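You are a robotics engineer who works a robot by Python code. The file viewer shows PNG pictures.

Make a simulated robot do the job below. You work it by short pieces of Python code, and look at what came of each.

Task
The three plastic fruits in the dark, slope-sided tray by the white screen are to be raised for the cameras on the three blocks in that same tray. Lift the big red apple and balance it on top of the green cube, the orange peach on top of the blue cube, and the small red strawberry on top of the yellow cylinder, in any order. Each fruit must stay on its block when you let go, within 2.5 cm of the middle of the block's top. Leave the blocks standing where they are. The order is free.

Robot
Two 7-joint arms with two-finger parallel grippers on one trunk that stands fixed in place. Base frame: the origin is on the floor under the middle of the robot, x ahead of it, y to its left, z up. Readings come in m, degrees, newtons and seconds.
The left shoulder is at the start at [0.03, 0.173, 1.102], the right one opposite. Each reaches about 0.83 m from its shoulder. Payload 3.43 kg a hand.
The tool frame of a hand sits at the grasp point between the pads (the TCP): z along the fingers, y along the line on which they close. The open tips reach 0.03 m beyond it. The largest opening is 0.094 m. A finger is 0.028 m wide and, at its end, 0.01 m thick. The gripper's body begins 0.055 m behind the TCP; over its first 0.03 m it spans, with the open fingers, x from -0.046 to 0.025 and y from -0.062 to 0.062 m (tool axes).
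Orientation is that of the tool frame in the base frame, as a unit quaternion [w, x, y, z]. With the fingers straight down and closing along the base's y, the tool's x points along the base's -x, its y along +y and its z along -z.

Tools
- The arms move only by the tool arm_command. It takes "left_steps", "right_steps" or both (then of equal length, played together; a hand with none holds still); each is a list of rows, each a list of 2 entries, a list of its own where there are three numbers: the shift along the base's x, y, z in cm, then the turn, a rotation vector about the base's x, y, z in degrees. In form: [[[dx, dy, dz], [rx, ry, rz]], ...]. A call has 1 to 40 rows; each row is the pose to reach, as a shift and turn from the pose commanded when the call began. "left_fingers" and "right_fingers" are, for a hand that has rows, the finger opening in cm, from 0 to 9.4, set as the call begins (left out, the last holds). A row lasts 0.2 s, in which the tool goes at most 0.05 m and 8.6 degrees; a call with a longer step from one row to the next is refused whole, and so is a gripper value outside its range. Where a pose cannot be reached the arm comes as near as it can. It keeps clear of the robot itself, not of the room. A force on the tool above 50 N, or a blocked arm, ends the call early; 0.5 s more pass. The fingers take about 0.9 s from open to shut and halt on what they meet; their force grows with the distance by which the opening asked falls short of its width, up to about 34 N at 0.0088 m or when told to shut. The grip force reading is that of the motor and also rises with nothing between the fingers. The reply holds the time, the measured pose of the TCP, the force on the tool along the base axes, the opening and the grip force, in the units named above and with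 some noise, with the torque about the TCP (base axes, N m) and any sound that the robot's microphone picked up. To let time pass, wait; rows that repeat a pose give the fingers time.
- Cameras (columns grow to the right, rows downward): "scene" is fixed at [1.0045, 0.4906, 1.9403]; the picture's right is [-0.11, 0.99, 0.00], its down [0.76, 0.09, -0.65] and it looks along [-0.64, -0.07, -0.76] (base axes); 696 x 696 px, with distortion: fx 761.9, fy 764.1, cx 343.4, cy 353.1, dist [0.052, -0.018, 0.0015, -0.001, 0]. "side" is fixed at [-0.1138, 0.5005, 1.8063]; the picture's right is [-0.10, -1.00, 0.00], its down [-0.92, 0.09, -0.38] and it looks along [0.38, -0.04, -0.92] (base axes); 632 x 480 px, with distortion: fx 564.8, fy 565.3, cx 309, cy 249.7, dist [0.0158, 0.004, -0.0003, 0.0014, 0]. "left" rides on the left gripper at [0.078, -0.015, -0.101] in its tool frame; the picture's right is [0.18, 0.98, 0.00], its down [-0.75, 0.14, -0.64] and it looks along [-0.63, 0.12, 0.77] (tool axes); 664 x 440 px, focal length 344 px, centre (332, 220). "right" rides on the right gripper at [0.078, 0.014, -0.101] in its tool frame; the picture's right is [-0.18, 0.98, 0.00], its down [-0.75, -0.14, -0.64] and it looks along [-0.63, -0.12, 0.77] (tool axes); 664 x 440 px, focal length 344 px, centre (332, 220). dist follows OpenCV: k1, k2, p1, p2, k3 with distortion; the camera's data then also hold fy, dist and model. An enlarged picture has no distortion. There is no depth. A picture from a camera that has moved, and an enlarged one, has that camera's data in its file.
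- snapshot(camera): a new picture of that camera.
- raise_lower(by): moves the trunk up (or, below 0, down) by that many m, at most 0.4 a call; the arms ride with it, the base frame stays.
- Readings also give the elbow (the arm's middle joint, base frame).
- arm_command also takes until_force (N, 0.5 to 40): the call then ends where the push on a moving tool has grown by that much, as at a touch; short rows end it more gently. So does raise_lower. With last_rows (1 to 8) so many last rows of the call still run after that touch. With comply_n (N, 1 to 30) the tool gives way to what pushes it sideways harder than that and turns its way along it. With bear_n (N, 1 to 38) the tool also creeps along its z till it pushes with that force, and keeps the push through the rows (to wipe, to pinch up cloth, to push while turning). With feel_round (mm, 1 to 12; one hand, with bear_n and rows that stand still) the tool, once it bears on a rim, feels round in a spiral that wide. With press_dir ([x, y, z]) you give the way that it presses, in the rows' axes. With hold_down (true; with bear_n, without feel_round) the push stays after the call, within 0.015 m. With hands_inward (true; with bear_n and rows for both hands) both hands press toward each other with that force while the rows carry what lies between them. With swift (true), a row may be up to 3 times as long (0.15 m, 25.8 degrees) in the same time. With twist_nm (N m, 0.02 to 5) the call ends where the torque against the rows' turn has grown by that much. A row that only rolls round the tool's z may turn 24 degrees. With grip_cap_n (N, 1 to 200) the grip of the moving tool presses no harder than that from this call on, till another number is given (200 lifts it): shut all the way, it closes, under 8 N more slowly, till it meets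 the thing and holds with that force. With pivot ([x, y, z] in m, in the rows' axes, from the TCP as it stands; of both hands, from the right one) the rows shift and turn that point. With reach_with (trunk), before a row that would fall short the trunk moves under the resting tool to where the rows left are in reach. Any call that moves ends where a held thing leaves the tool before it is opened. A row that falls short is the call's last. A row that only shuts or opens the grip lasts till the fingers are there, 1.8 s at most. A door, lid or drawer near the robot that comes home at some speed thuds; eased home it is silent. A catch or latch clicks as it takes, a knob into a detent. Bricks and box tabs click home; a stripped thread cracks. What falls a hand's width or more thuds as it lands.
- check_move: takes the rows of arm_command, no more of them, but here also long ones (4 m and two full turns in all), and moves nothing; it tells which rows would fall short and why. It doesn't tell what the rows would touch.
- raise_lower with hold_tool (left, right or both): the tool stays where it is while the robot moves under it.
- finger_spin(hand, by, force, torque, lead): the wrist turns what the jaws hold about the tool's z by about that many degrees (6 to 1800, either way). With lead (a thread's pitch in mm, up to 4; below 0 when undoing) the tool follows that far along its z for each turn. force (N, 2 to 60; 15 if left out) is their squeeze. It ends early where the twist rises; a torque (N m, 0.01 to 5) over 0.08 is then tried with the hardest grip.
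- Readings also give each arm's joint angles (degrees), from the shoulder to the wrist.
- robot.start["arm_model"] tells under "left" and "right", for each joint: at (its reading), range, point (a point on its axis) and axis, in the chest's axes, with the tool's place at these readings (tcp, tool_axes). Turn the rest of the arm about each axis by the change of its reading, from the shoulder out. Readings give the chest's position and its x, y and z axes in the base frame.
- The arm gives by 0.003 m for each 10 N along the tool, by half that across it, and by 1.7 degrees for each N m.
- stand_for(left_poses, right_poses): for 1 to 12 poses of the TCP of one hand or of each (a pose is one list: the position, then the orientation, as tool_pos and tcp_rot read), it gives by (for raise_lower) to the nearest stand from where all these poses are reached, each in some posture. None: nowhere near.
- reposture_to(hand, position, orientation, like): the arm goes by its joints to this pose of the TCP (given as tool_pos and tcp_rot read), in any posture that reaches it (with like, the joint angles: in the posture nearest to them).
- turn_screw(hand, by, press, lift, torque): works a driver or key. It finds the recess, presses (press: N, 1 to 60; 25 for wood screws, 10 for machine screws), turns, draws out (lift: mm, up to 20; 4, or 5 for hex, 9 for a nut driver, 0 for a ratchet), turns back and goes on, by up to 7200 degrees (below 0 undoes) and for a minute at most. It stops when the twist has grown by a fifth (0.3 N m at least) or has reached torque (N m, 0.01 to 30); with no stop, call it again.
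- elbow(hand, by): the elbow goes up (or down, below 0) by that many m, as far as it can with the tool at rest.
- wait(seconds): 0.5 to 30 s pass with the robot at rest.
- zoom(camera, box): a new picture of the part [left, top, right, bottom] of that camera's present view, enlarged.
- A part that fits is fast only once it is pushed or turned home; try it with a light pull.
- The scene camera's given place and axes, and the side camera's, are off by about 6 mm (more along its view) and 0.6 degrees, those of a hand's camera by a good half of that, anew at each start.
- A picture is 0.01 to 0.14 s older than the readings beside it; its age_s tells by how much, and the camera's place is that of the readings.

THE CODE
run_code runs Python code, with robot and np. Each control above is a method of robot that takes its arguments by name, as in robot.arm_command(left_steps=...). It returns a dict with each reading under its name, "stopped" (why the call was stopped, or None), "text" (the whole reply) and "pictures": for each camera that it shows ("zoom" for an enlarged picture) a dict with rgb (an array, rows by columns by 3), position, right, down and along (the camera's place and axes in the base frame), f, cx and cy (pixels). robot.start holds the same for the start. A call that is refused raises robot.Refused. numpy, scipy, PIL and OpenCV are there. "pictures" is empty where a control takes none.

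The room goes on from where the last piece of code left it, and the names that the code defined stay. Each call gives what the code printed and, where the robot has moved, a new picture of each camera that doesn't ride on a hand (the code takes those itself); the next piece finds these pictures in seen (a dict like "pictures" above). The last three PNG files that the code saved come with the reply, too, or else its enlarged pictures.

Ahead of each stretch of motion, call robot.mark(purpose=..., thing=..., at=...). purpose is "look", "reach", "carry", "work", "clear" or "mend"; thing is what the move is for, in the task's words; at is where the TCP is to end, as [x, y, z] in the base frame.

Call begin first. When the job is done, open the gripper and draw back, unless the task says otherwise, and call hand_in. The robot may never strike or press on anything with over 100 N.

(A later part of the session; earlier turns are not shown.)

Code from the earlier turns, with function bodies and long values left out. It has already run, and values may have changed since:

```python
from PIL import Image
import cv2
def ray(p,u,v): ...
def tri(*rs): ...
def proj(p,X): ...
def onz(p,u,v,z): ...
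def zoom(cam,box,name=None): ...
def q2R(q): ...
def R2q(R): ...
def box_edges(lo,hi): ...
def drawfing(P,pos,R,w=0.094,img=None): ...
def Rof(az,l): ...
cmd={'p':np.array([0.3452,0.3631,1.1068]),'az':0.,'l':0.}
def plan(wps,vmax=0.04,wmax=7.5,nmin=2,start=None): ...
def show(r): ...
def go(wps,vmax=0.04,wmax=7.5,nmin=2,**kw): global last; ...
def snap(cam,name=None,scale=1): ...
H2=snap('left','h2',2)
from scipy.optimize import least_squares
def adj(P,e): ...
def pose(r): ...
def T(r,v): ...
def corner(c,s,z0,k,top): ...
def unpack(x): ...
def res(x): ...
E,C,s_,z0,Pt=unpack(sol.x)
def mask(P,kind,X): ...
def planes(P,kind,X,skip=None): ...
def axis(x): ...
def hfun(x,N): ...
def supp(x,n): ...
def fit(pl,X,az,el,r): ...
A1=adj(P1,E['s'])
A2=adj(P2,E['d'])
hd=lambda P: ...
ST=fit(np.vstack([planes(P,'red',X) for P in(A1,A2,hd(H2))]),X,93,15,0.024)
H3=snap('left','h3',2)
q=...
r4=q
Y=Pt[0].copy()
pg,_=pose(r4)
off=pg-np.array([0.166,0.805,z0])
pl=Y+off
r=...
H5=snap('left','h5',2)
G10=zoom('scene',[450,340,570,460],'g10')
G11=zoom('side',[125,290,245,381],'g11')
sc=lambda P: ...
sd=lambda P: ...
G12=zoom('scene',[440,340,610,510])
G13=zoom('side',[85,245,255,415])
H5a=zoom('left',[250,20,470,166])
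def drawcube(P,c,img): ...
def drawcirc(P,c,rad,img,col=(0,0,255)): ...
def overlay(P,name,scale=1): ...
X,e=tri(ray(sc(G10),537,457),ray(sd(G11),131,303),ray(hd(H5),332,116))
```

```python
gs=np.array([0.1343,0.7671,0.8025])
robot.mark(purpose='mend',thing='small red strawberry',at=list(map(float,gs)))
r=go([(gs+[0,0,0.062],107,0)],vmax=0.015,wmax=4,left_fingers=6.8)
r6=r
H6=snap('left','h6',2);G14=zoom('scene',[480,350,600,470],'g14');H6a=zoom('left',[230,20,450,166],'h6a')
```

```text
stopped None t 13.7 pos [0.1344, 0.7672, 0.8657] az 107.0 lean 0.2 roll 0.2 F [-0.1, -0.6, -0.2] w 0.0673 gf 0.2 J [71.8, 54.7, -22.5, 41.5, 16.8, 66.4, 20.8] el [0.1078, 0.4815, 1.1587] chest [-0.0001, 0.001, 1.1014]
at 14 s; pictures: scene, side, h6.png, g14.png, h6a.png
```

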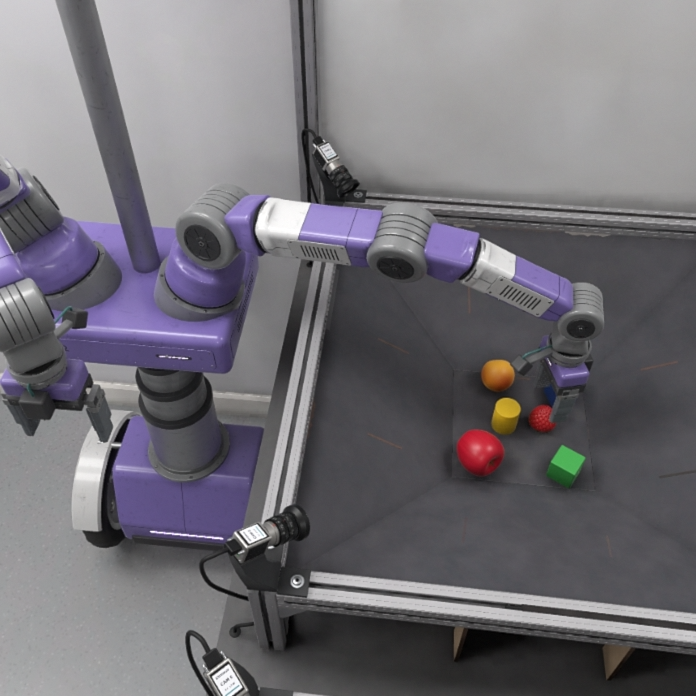

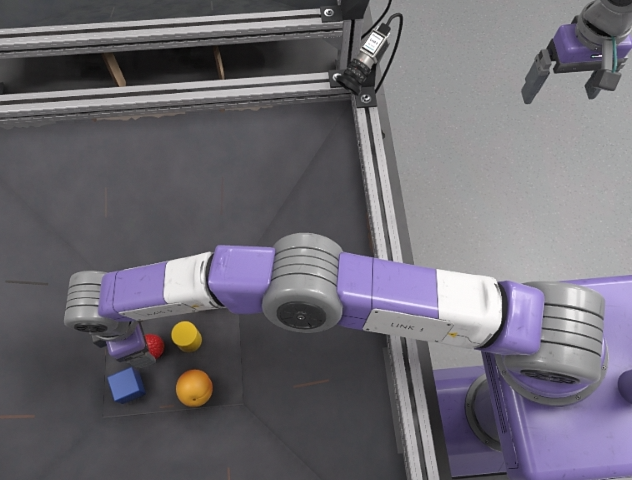

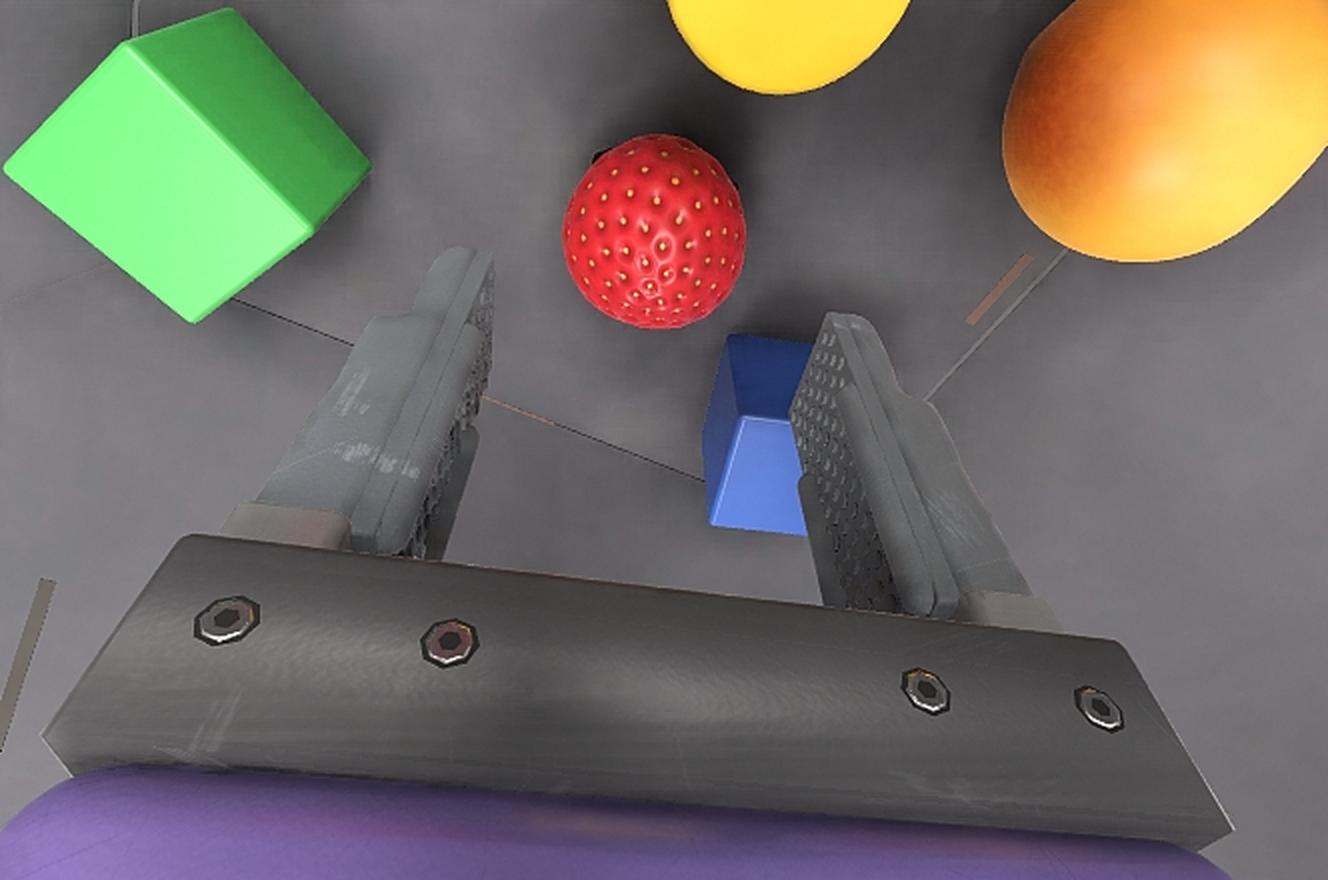

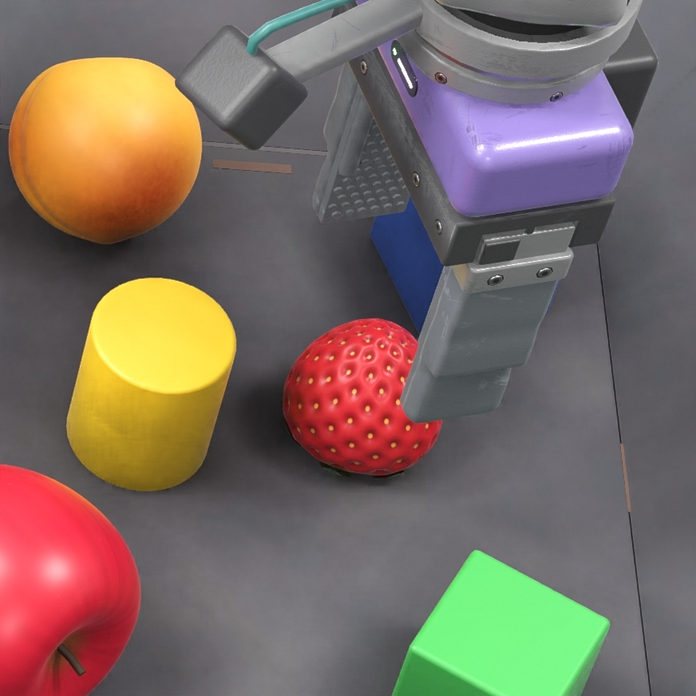

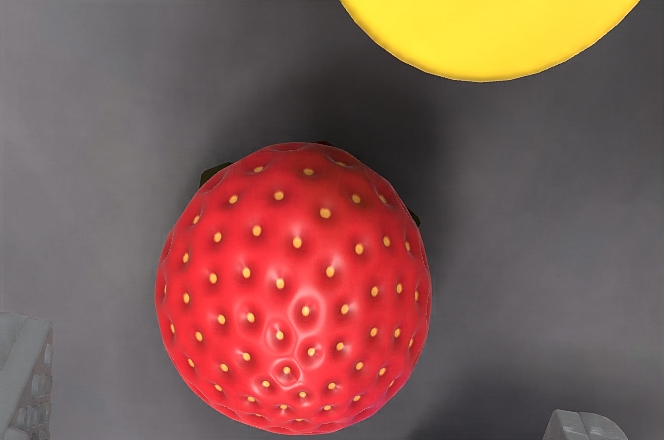

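```python
Xa=np.array([0.165,0.803,0.792]);Xb=np.array([0.1345,0.767,0.79])
pa=np.vstack([planes(P,'red',Xa) for P in(A1,A2,hd(H2),hd(H3))])
pb=np.vstack([planes(sc(G12),'red',Xb),planes(hd(H6a),'red',Xb),planes(sd(G11),'red',Xb,skip=lambda q:q[1]<262),planes(hd(H5),'red',Xb,skip=lambda q:q[1]<90 and q[0]>335)])
def f(x):
    return np.r_[hfun(np.r_[x[:5],x[10:]],pa[:,:3])-pa[:,3],hfun(np.r_[x[5:10],x[10:]],pb[:,:3])-pb[:,3]]*1000
so=least_squares(f,np.r_[ST[:5],Xb,0,-1.5,ST[5:],0,0],loss='soft_l1',f_scale=0.3,x_scale='jac')
x=so.x;Sa=np.r_[x[:5],x[10:]];Sb=np.r_[x[5:10],x[10:]]
print(np.sqrt(np.mean(so.fun**2)),x,axis(Sa),axis(Sb))
y=Rof(107,0)[:,1]
for Sx in(Sa,Sb): print(supp(Sx,y),supp(Sx,-y),supp(Sx,[0,0,-1]),supp(Sx,[0,0,1]))
p,R=pose(r4);print('first contacts in tool',R.T@(supp(Sa,y)-p),R.T@(supp(Sa,-y)-p))
```

```text
0.5322011584225035 [ 0.1658  0.805   0.7916  1.9255  0.3156  0.1344  0.7671  0.7882  0.236
 -1.4067  0.0251 -0.     -0.0039 -0.0004 -0.0008 -0.0006] [-0.3301  0.8915  0.3104] [ 0.1588  0.0382 -0.9866]
[0.1404 0.8013 0.7928] [0.1882 0.8165 0.793 ] [0.1645 0.8083 0.7679] [0.1649 0.8074 0.8178]
[0.1111 0.76   0.7835] [0.159  0.7746 0.7847] [0.1267 0.7653 0.7682] [0.1314 0.7664 0.8167]
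first contacts in tool [0.003  0.0251 0.0189] [ 0.0025 -0.0251  0.0189]
at 14 s; pictures: none, as the robot has not moved
```

```python
gs=np.array([0.1346,0.7672,0.8012])
r=go([(gs,107,0)],vmax=0.014)
r7=r
H7=snap('left','h7',2);G15=zoom('scene',[490,360,600,470],'g15')
```

```text
stopped None t 15.3 pos [0.1352, 0.7676, 0.8012] az 107.0 lean 0.1 roll 0.1 F [-1.0, -0.5, 1.0] w 0.0673 gf 0.0 J [73.7, 63.4, -21.5, 35.3, 17.6, 63.6, 21.4] el [0.1028, 0.4907, 1.1067] chest [-0.0, 0.0007, 1.1014]
at 15 s; pictures: scene, side, h7.png, g15.png
```

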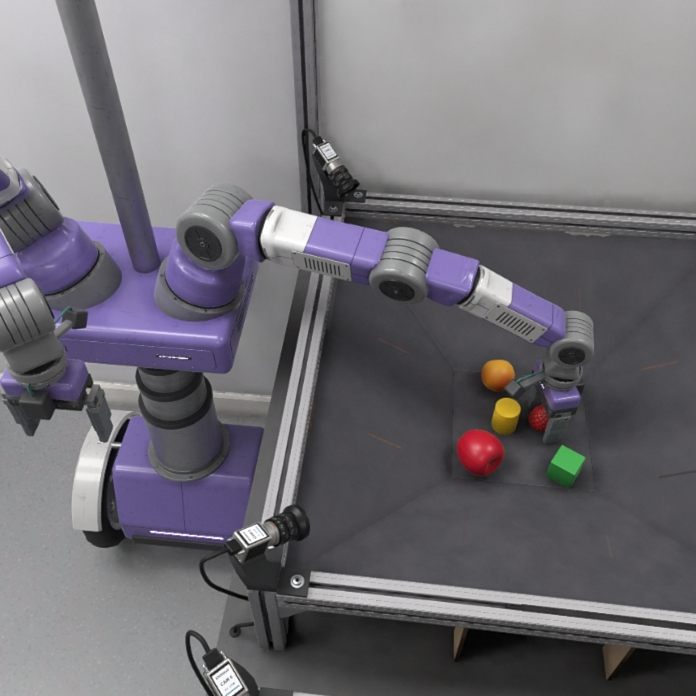

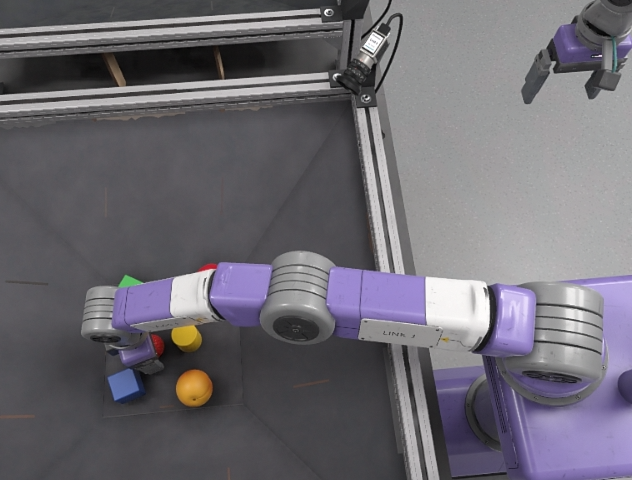

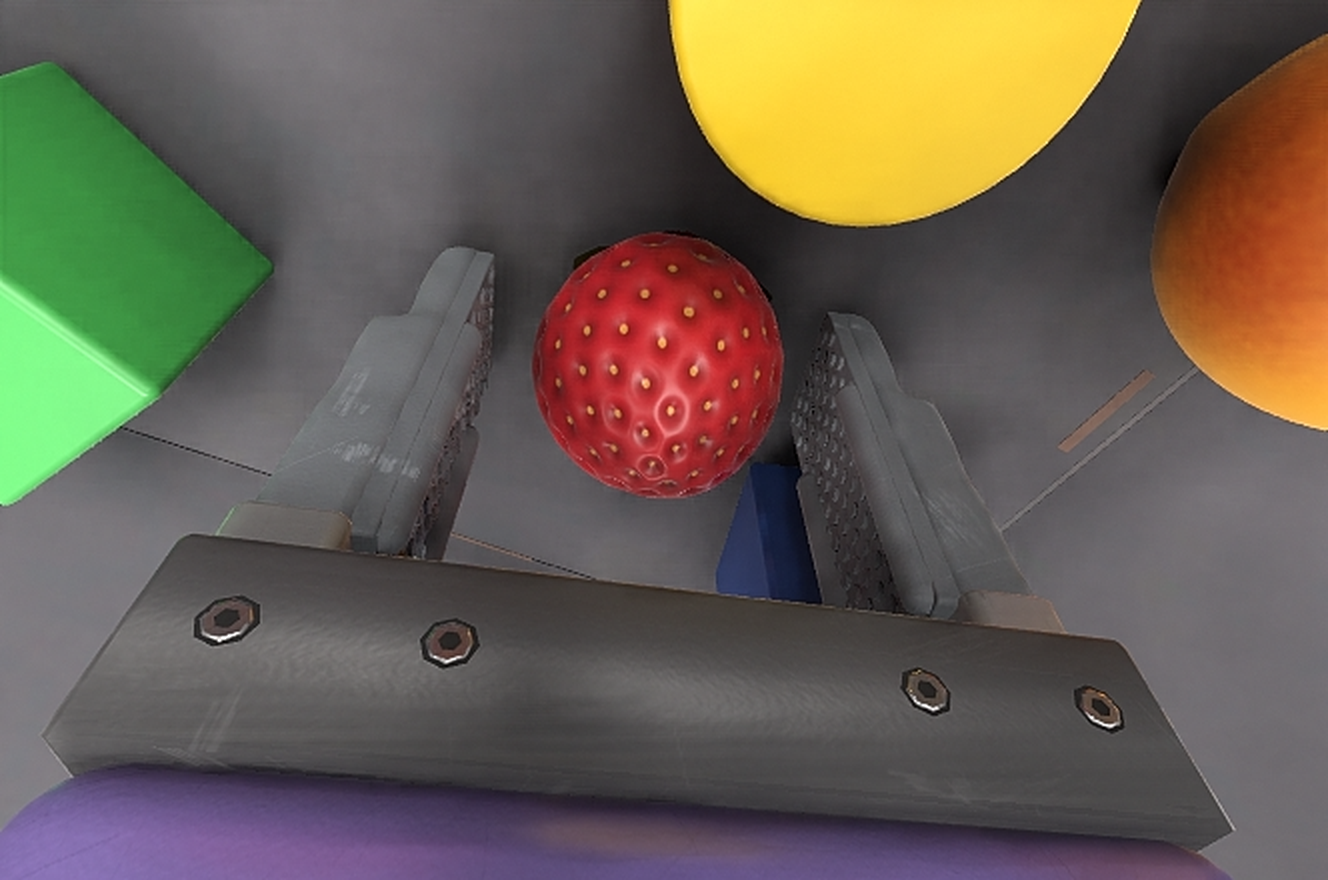

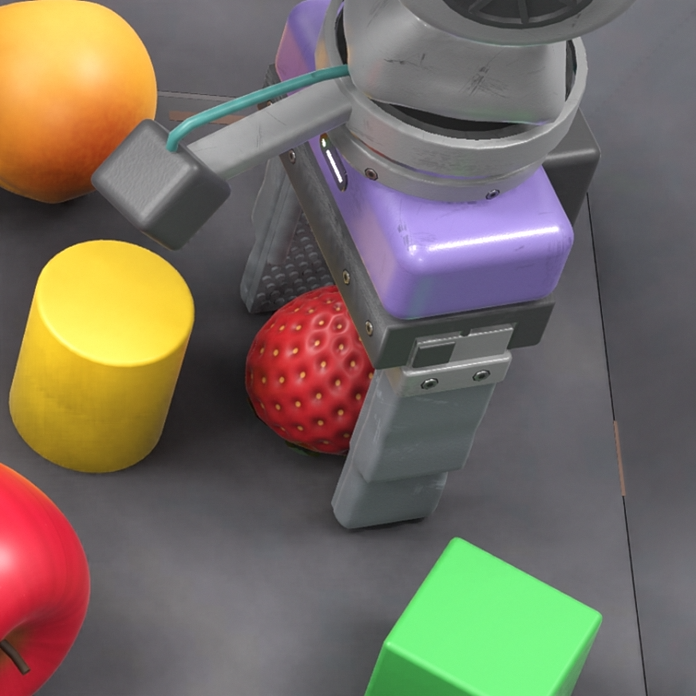

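```python
Z=[[0,0,0],[0,0,0]]
r=robot.arm_command(left_steps=[Z],left_fingers=0,grip_cap_n=22);show(r);r8=r
H8=snap('left','h8',2)
```

```text
stopped None t 16.6 pos [0.1353, 0.7676, 0.8011] az 107.0 lean 0.1 roll 0.1 F [-0.8, -0.4, -0.7] w 0.0477 gf 19.8 J [73.7, 63.4, -21.5, 35.3, 17.7, 63.6, 21.4] el [0.1028, 0.4907, 1.1067] chest [-0.0, 0.0007, 1.1014]
at 17 s; pictures: scene, side, h8.png
```

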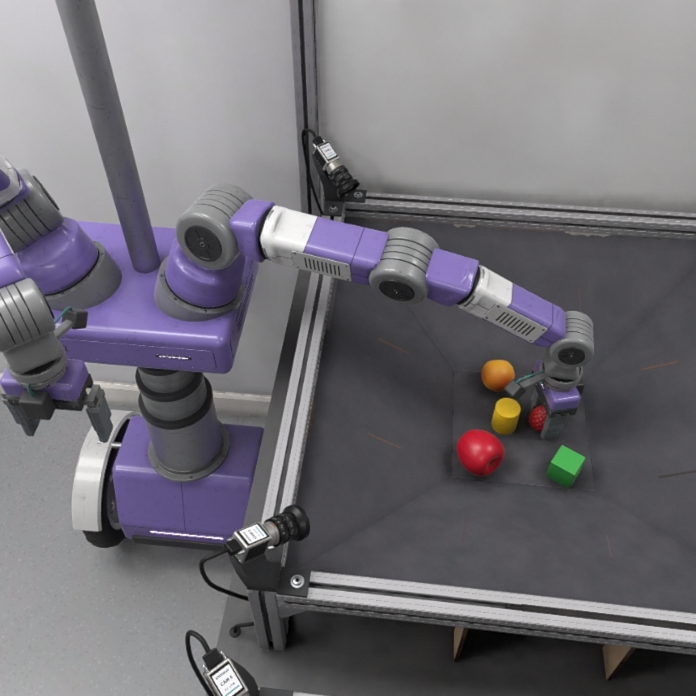

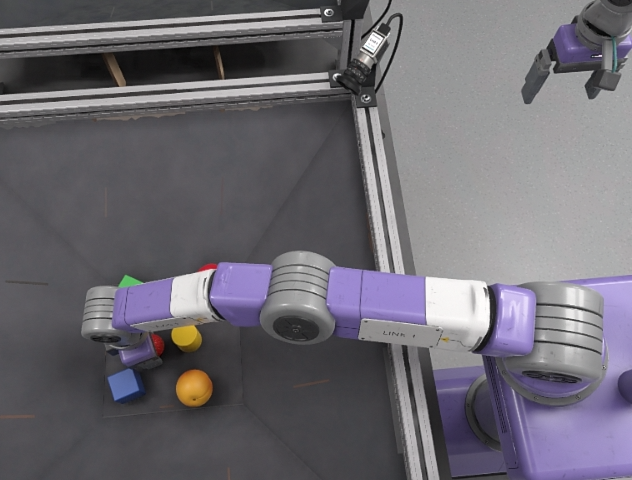

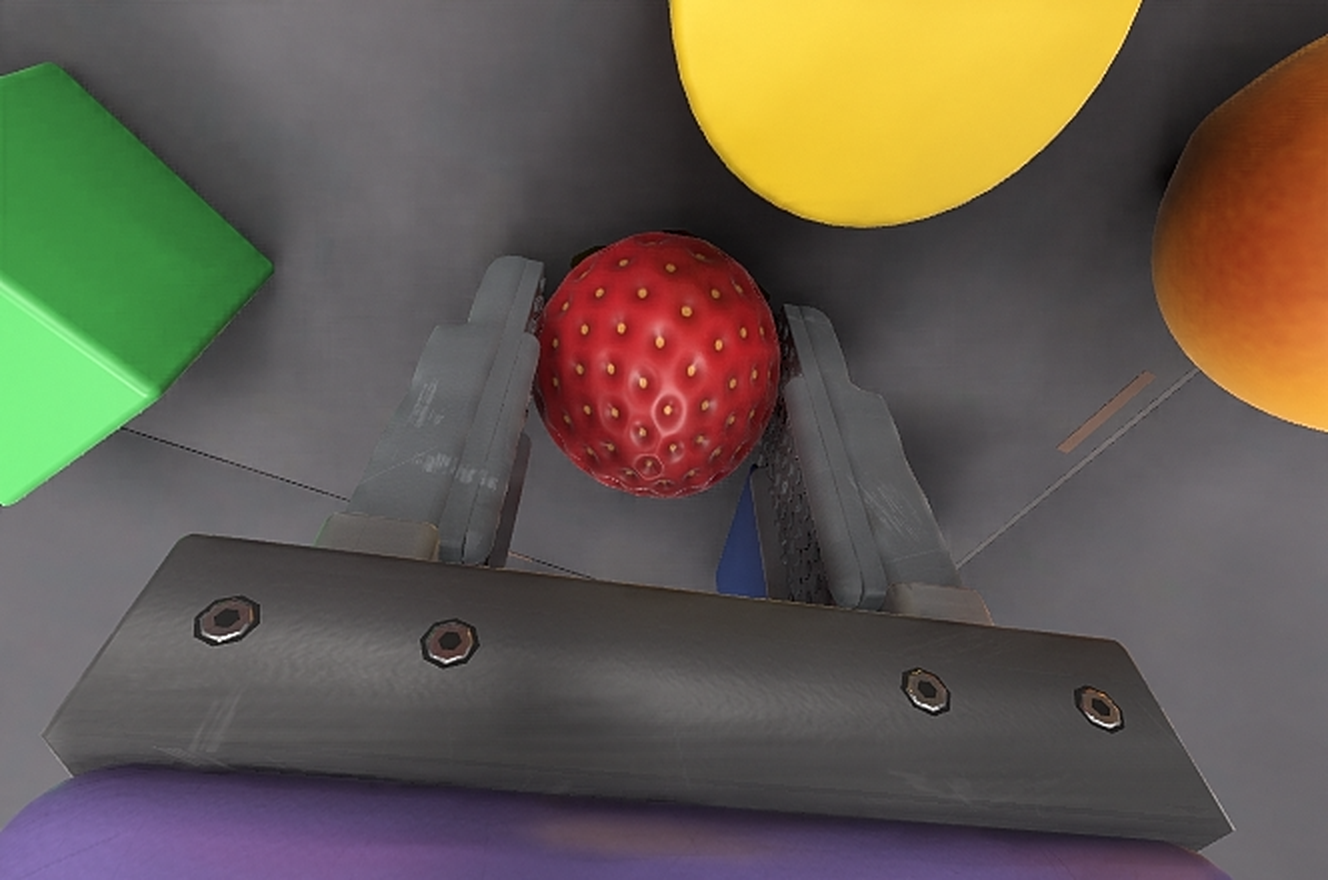

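```python
Y=np.array([0.1445,0.6975,0.8230])
pg,_=pose(r8);off=np.array([0.0003,0.0003,pg[2]-z0]);pl=Y+off;print(pl)
robot.mark(purpose='carry',thing='small red strawberry',at=list(map(float,pl)))
def creep(Pa,Pb,box):
    l,t,rr,b=box;a=cv2.cvtColor(Pa['rgb'],cv2.COLOR_RGB2GRAY);c=cv2.cvtColor(Pb['rgb'],cv2.COLOR_RGB2GRAY)
    m=np.zeros_like(a);m[t:b,l:rr]=255
    p=cv2.goodFeaturesToTrack(a,30,0.05,5,mask=m);q,st,_=cv2.calcOpticalFlowPyrLK(a,c,p,None,winSize=(15,15),maxLevel=1)
    return np.median((q-p)[st[:,0]==1,0],0)
r=go([(cmd['p']+[0,0,0.025],107,0)],vmax=0.012)
H9=snap('left','h9',2);print(creep(H8,H9,(290,135,370,220)))
```

```text
[0.1448 0.6978 0.8534]
stopped None t 17.5 pos [0.1352, 0.7684, 0.8279] az 107.0 lean 0.1 roll 0.1 F [0.3, 0.0, -0.7] w 0.0477 gf 19.1 J [72.8, 59.5, -21.8, 38.6, 17.2, 64.3, 21.1] el [0.1033, 0.4873, 1.1302] chest [-0.0, 0.0008, 1.1014]
[0.004  0.0445]
at 17 s; pictures: scene, side, h9.png
```

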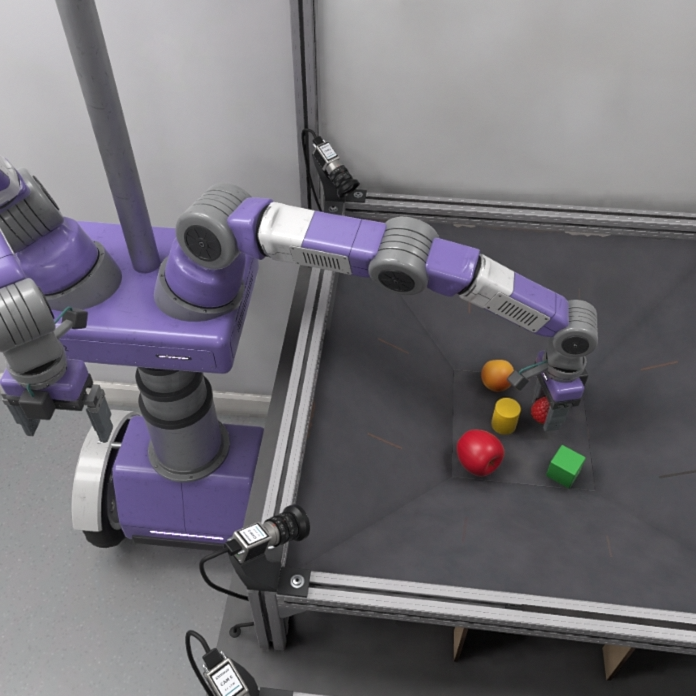

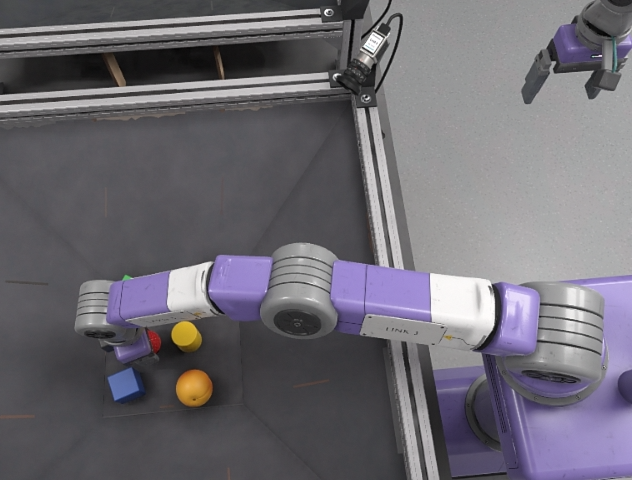

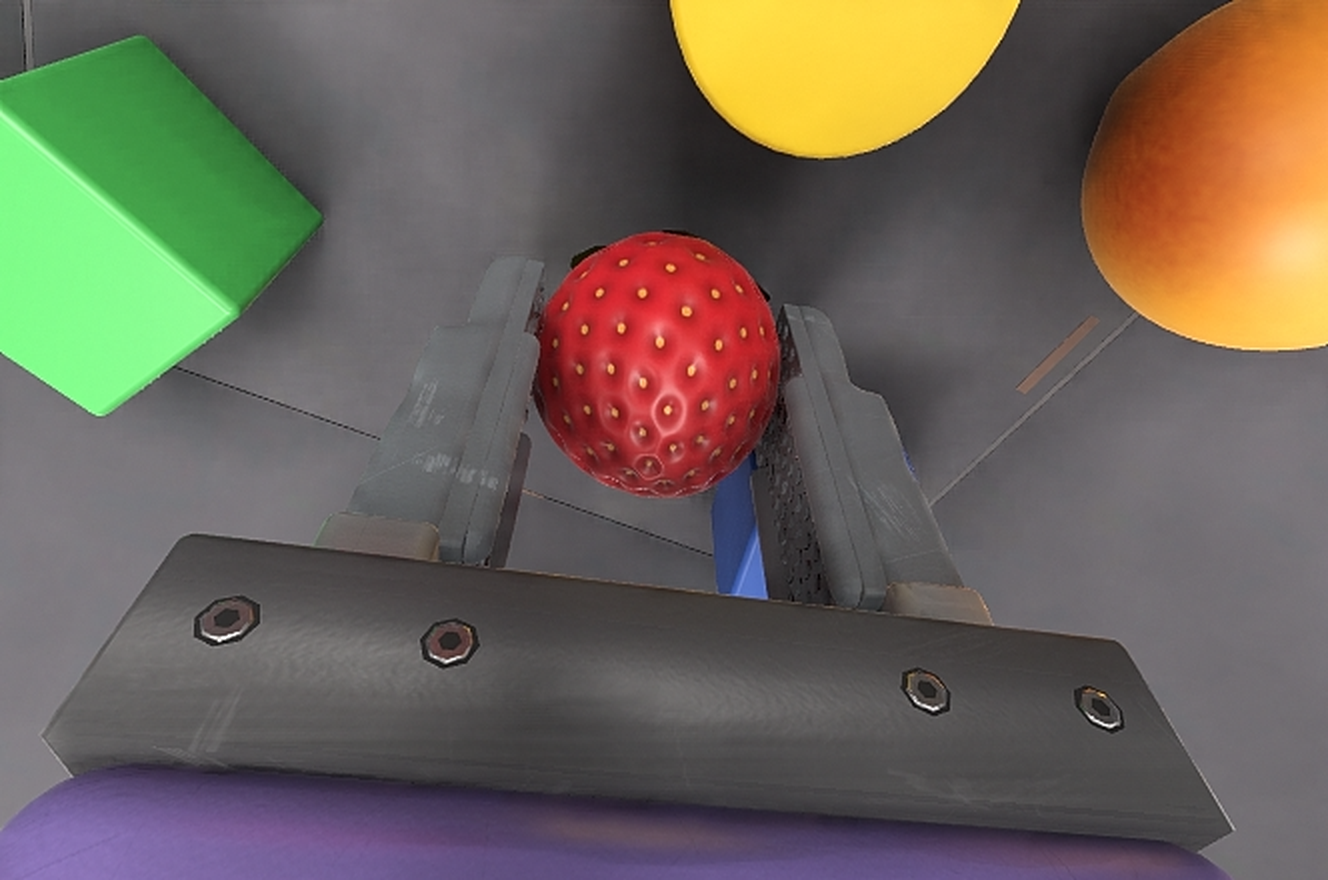

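```python
r=go([(np.array([0.135,0.764,0.858]),107,0),(np.array([0.138,0.745,0.871]),107,0),(pl+[-0.001,0.008,0.017],107,0),(pl+[0,0,0.007],107,0)],vmax=0.016)
r10=r
H10=snap('left','h10',2);print(creep(H8,H10,(290,135,370,220)))
G16=zoom('scene',[450,340,570,460],'g16');G17=zoom('side',[125,290,245,381],'g17')
```

```text
stopped None t 19.6 pos [0.1441, 0.6984, 0.8607] az 107.0 lean 0.1 roll 0.1 F [-0.7, 0.2, -0.8] w 0.0477 gf 19.7 J [63.5, 40.9, -23.3, 73.5, 14.9, 48.9, 20.1] el [0.1232, 0.4536, 1.2369] chest [0.0001, 0.0007, 1.1014]
[0.0205 0.0813]
at 20 s; pictures: scene, side, h10.png, g16.png, g17.png
```

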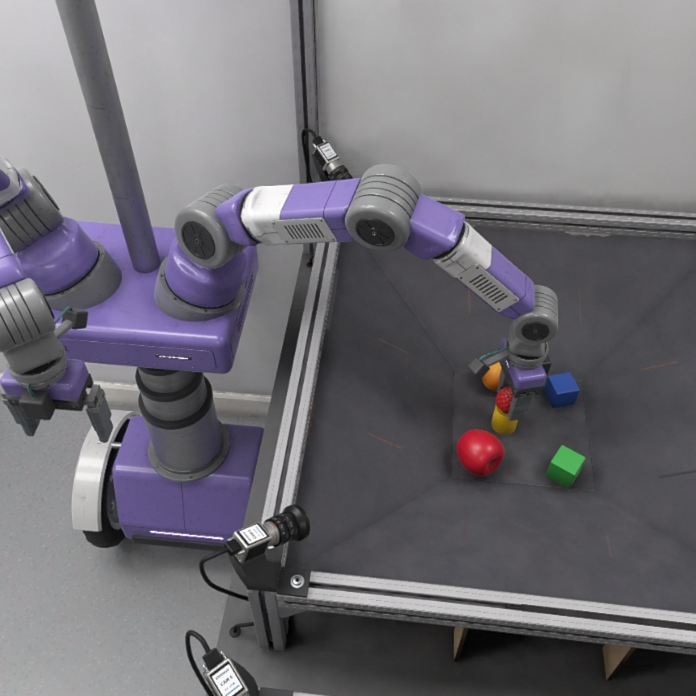

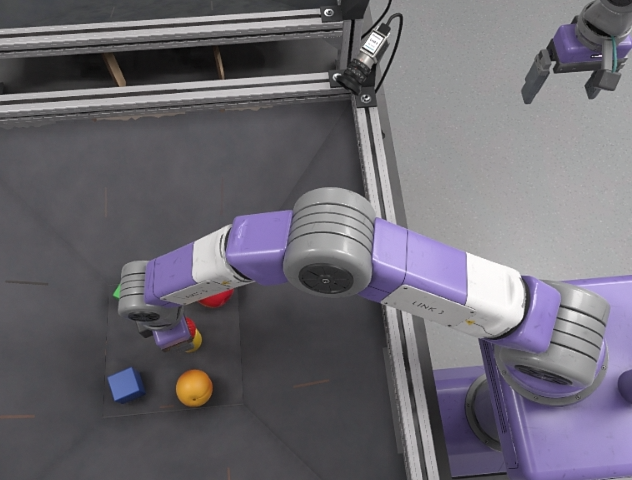

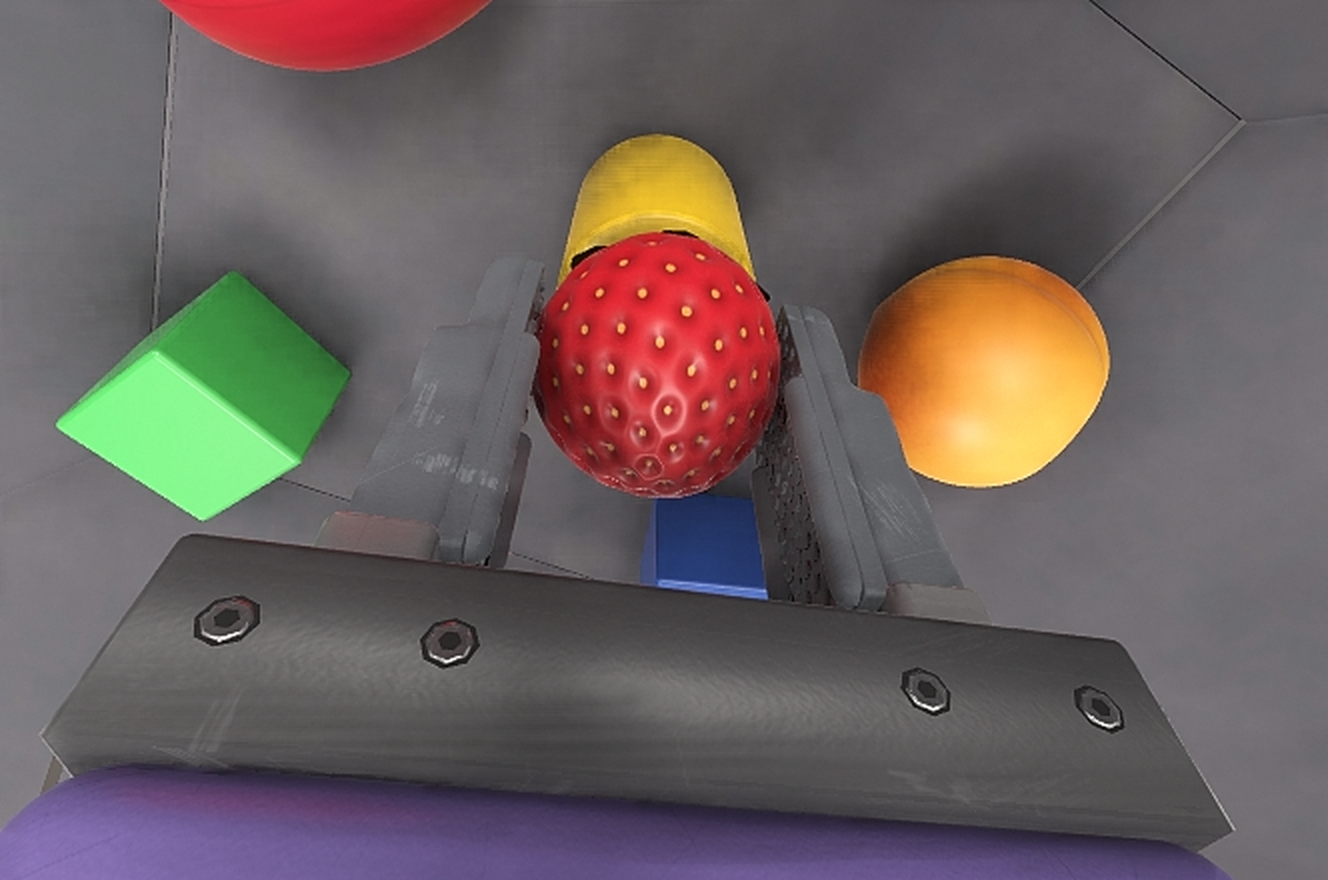

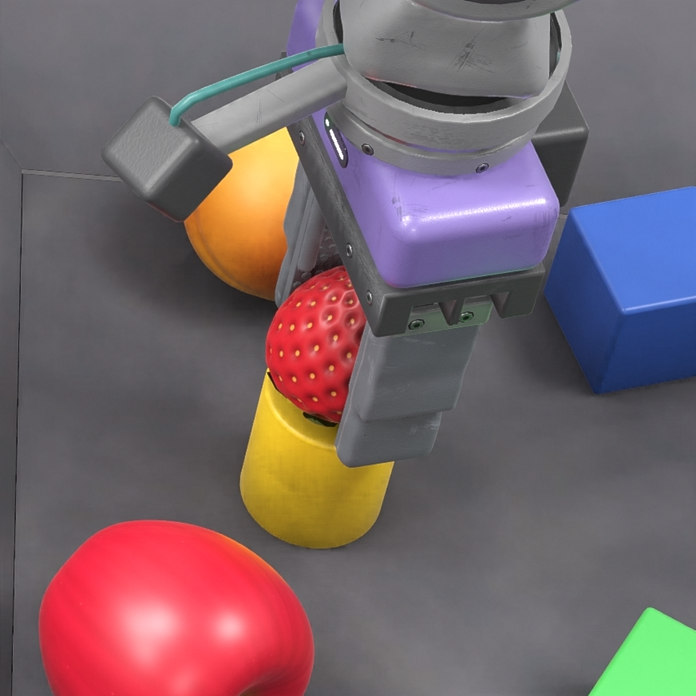

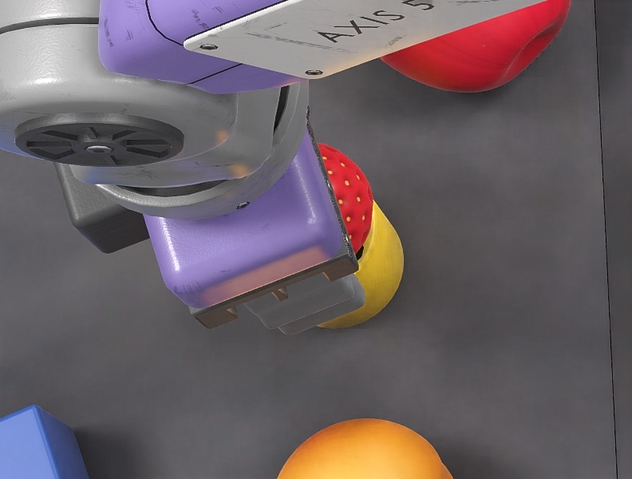

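```python
def lower(depths,dxy=(0,0),f=1.8):
    global last
    rows=[[[float(dxy[0]*100*min(1,(i+1)/2)),float(dxy[1]*100*min(1,(i+1)/2)),float(-d/10)],[0,0,0]] for i,d in enumerate(depths)]
    r=robot.arm_command(left_steps=rows,until_force=f);last=r
    cmd['p']=np.array(r['left_tool_pos']) if r['stopped'] else cmd['p']+np.array(rows[-1][0])/100
    show(r);return r
r=lower([1.8,3.6,5,6,6.7,7.3,7.9,8.5,9.1,9.7,10.3])
H11=snap('left','h11',2);print(creep(H8,H11,(290,135,370,220)))
```

```text
stopped stopped in row 7 (left hand): the force on the tool changed by as much as was asked; the commanded pose now lies on the row's line, as far along as the tool got t 21.5 pos [0.1447, 0.6987, 0.8567] az 107.0 lean 0.1 roll 0.1 F [0.4, 0.5, -0.2] w 0.0477 gf 19.8 J [63.7, 41.6, -23.2, 73.3, 15.1, 48.4, 20.0] el [0.1199, 0.4549, 1.2311] chest [-0.0, 0.0007, 1.1014]
[0.0189 0.0753]
at 21 s; pictures: scene, side, h11.png
```

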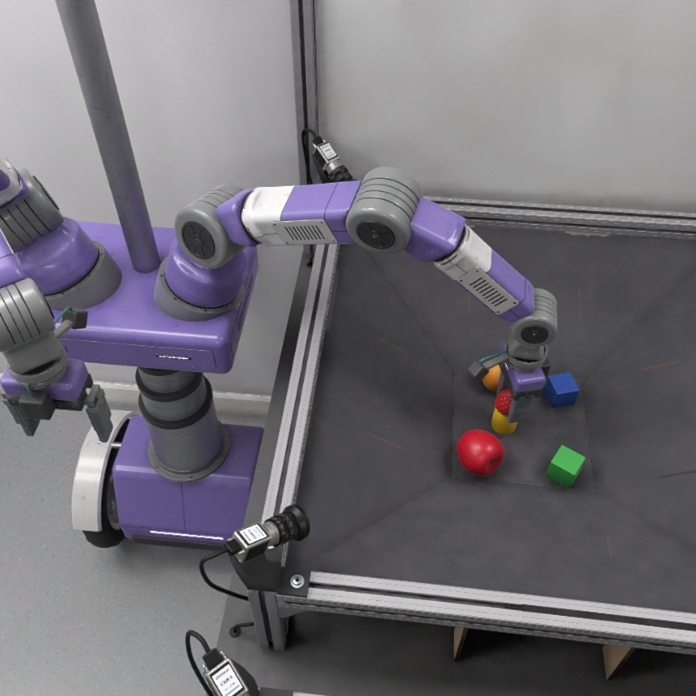

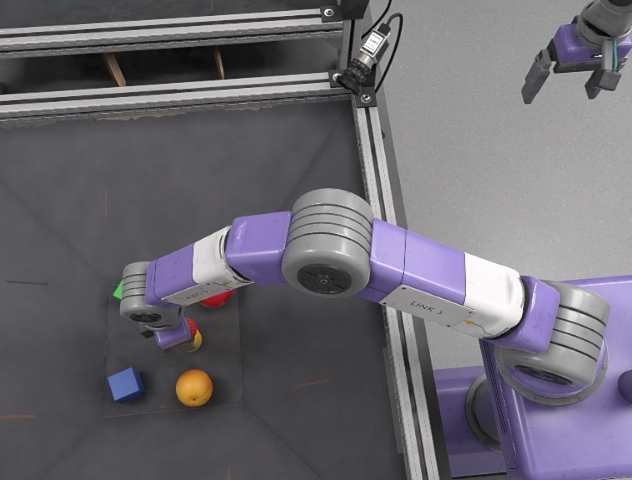

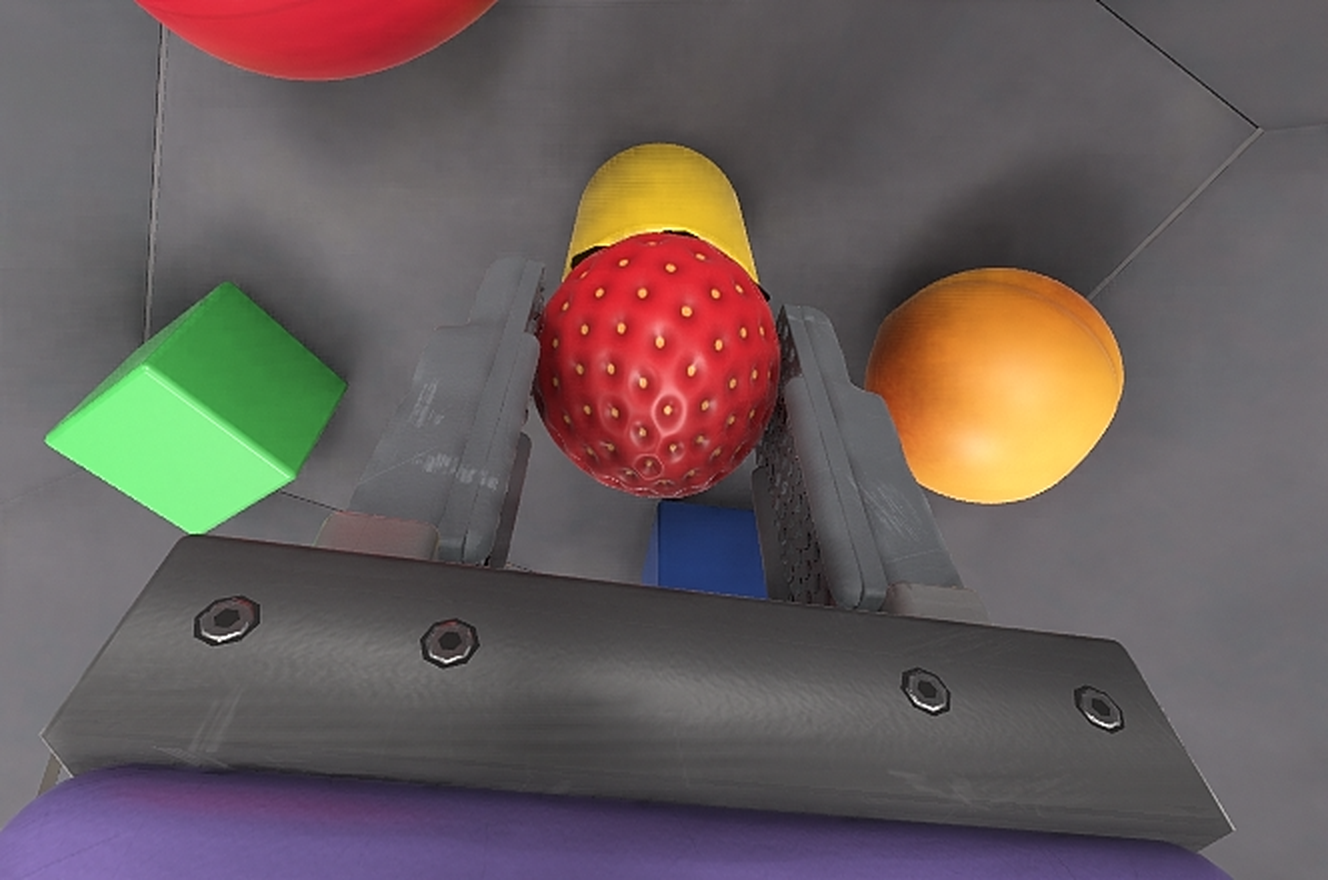

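```python
r=go([(cmd['p']+[0,-0.0003,-0.0024],107,0)],vmax=0.002)
H11=snap('left');print(creep(H8,H11,(290,135,370,220)))
G18=zoom('scene',[470,365,550,445],'g18')
```

```text
stopped None t 22.0 pos [0.1447, 0.6987, 0.8566] az 107.0 lean 0.1 roll 0.1 F [-0.6, -0.1, 6.6] w 0.0477 gf 19.9 J [63.7, 41.7, -23.2, 73.1, 15.2, 48.4, 20.0] el [0.1277, 0.4576, 1.2343] chest [-0.0001, 0.0002, 1.1014]
[0.0226 0.0718]
at 22 s; pictures: scene, side, g18.png
```

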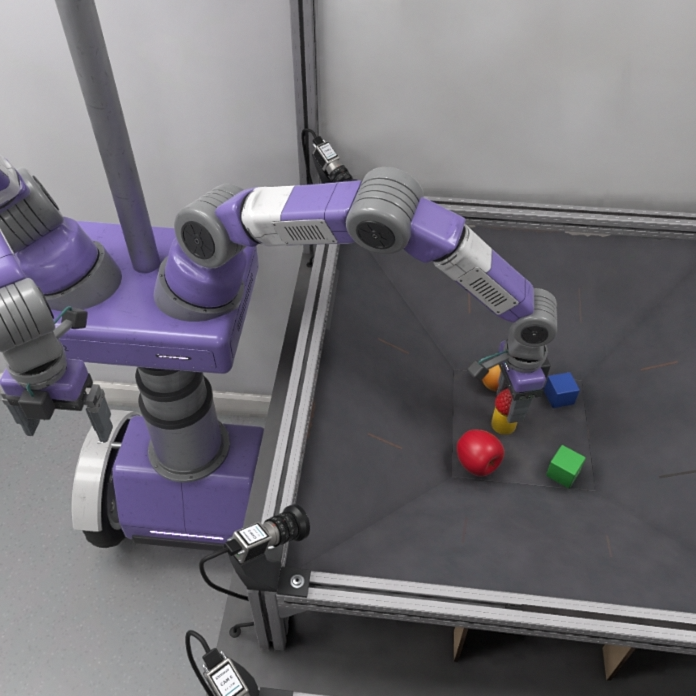

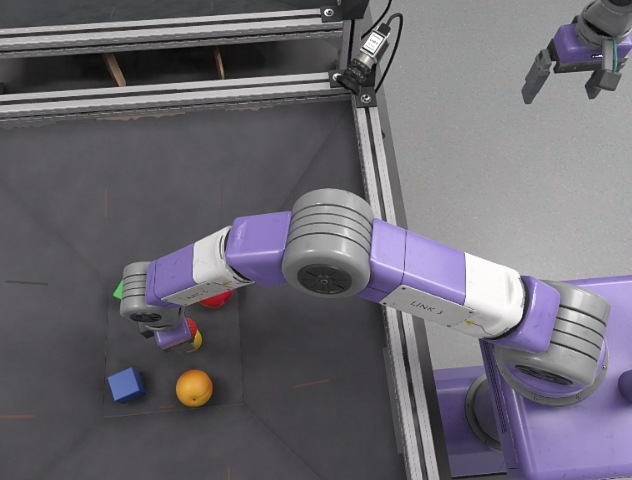

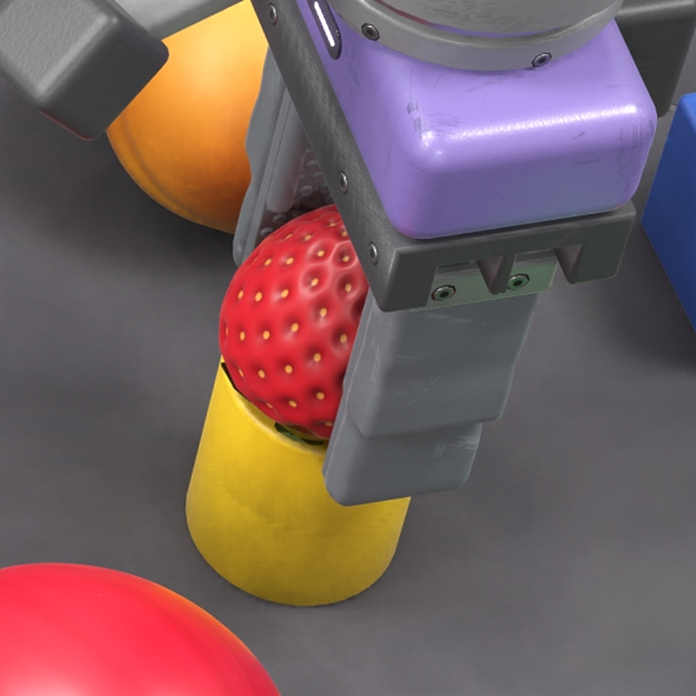

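```python
robot.mark(purpose='clear',thing='small red strawberry',at=[0.1447,0.6987,0.92])
r=go([(cmd['p']+[0,0.0003,0.002],107,0)],vmax=0.003,nmin=1)
r=robot.arm_command(left_steps=[Z],left_fingers=7.0);show(r)
H12=snap('left','h12',2);print(creep(H8,H12,(290,135,370,220)))
G19=zoom('scene',[450,340,570,460],'g19')
```

```text
stopped None t 22.4 pos [0.1447, 0.6988, 0.8567] az 107.0 lean 0.1 roll 0.1 F [0.2, -1.5, 2.7] w 0.0477 gf 19.7 J [63.7, 41.7, -23.2, 73.2, 15.2, 48.5, 20.0] el [0.1233, 0.4564, 1.2307] chest [-0.0, 0.0005, 1.1013]
stopped None t 23.2 pos [0.145, 0.698, 0.8532] az 107.0 lean 0.2 roll 0.0 F [-0.1, -0.3, -0.4] w 0.0699 gf 0.1 J [63.7, 41.8, -23.1, 73.2, 15.2, 48.4, 20.0] el [0.1216, 0.4573, 1.2307] chest [-0.0, 0.0006, 1.1014]
[-0.5367  2.6766]
at 23 s; pictures: scene, side, h12.png, g19.png
```

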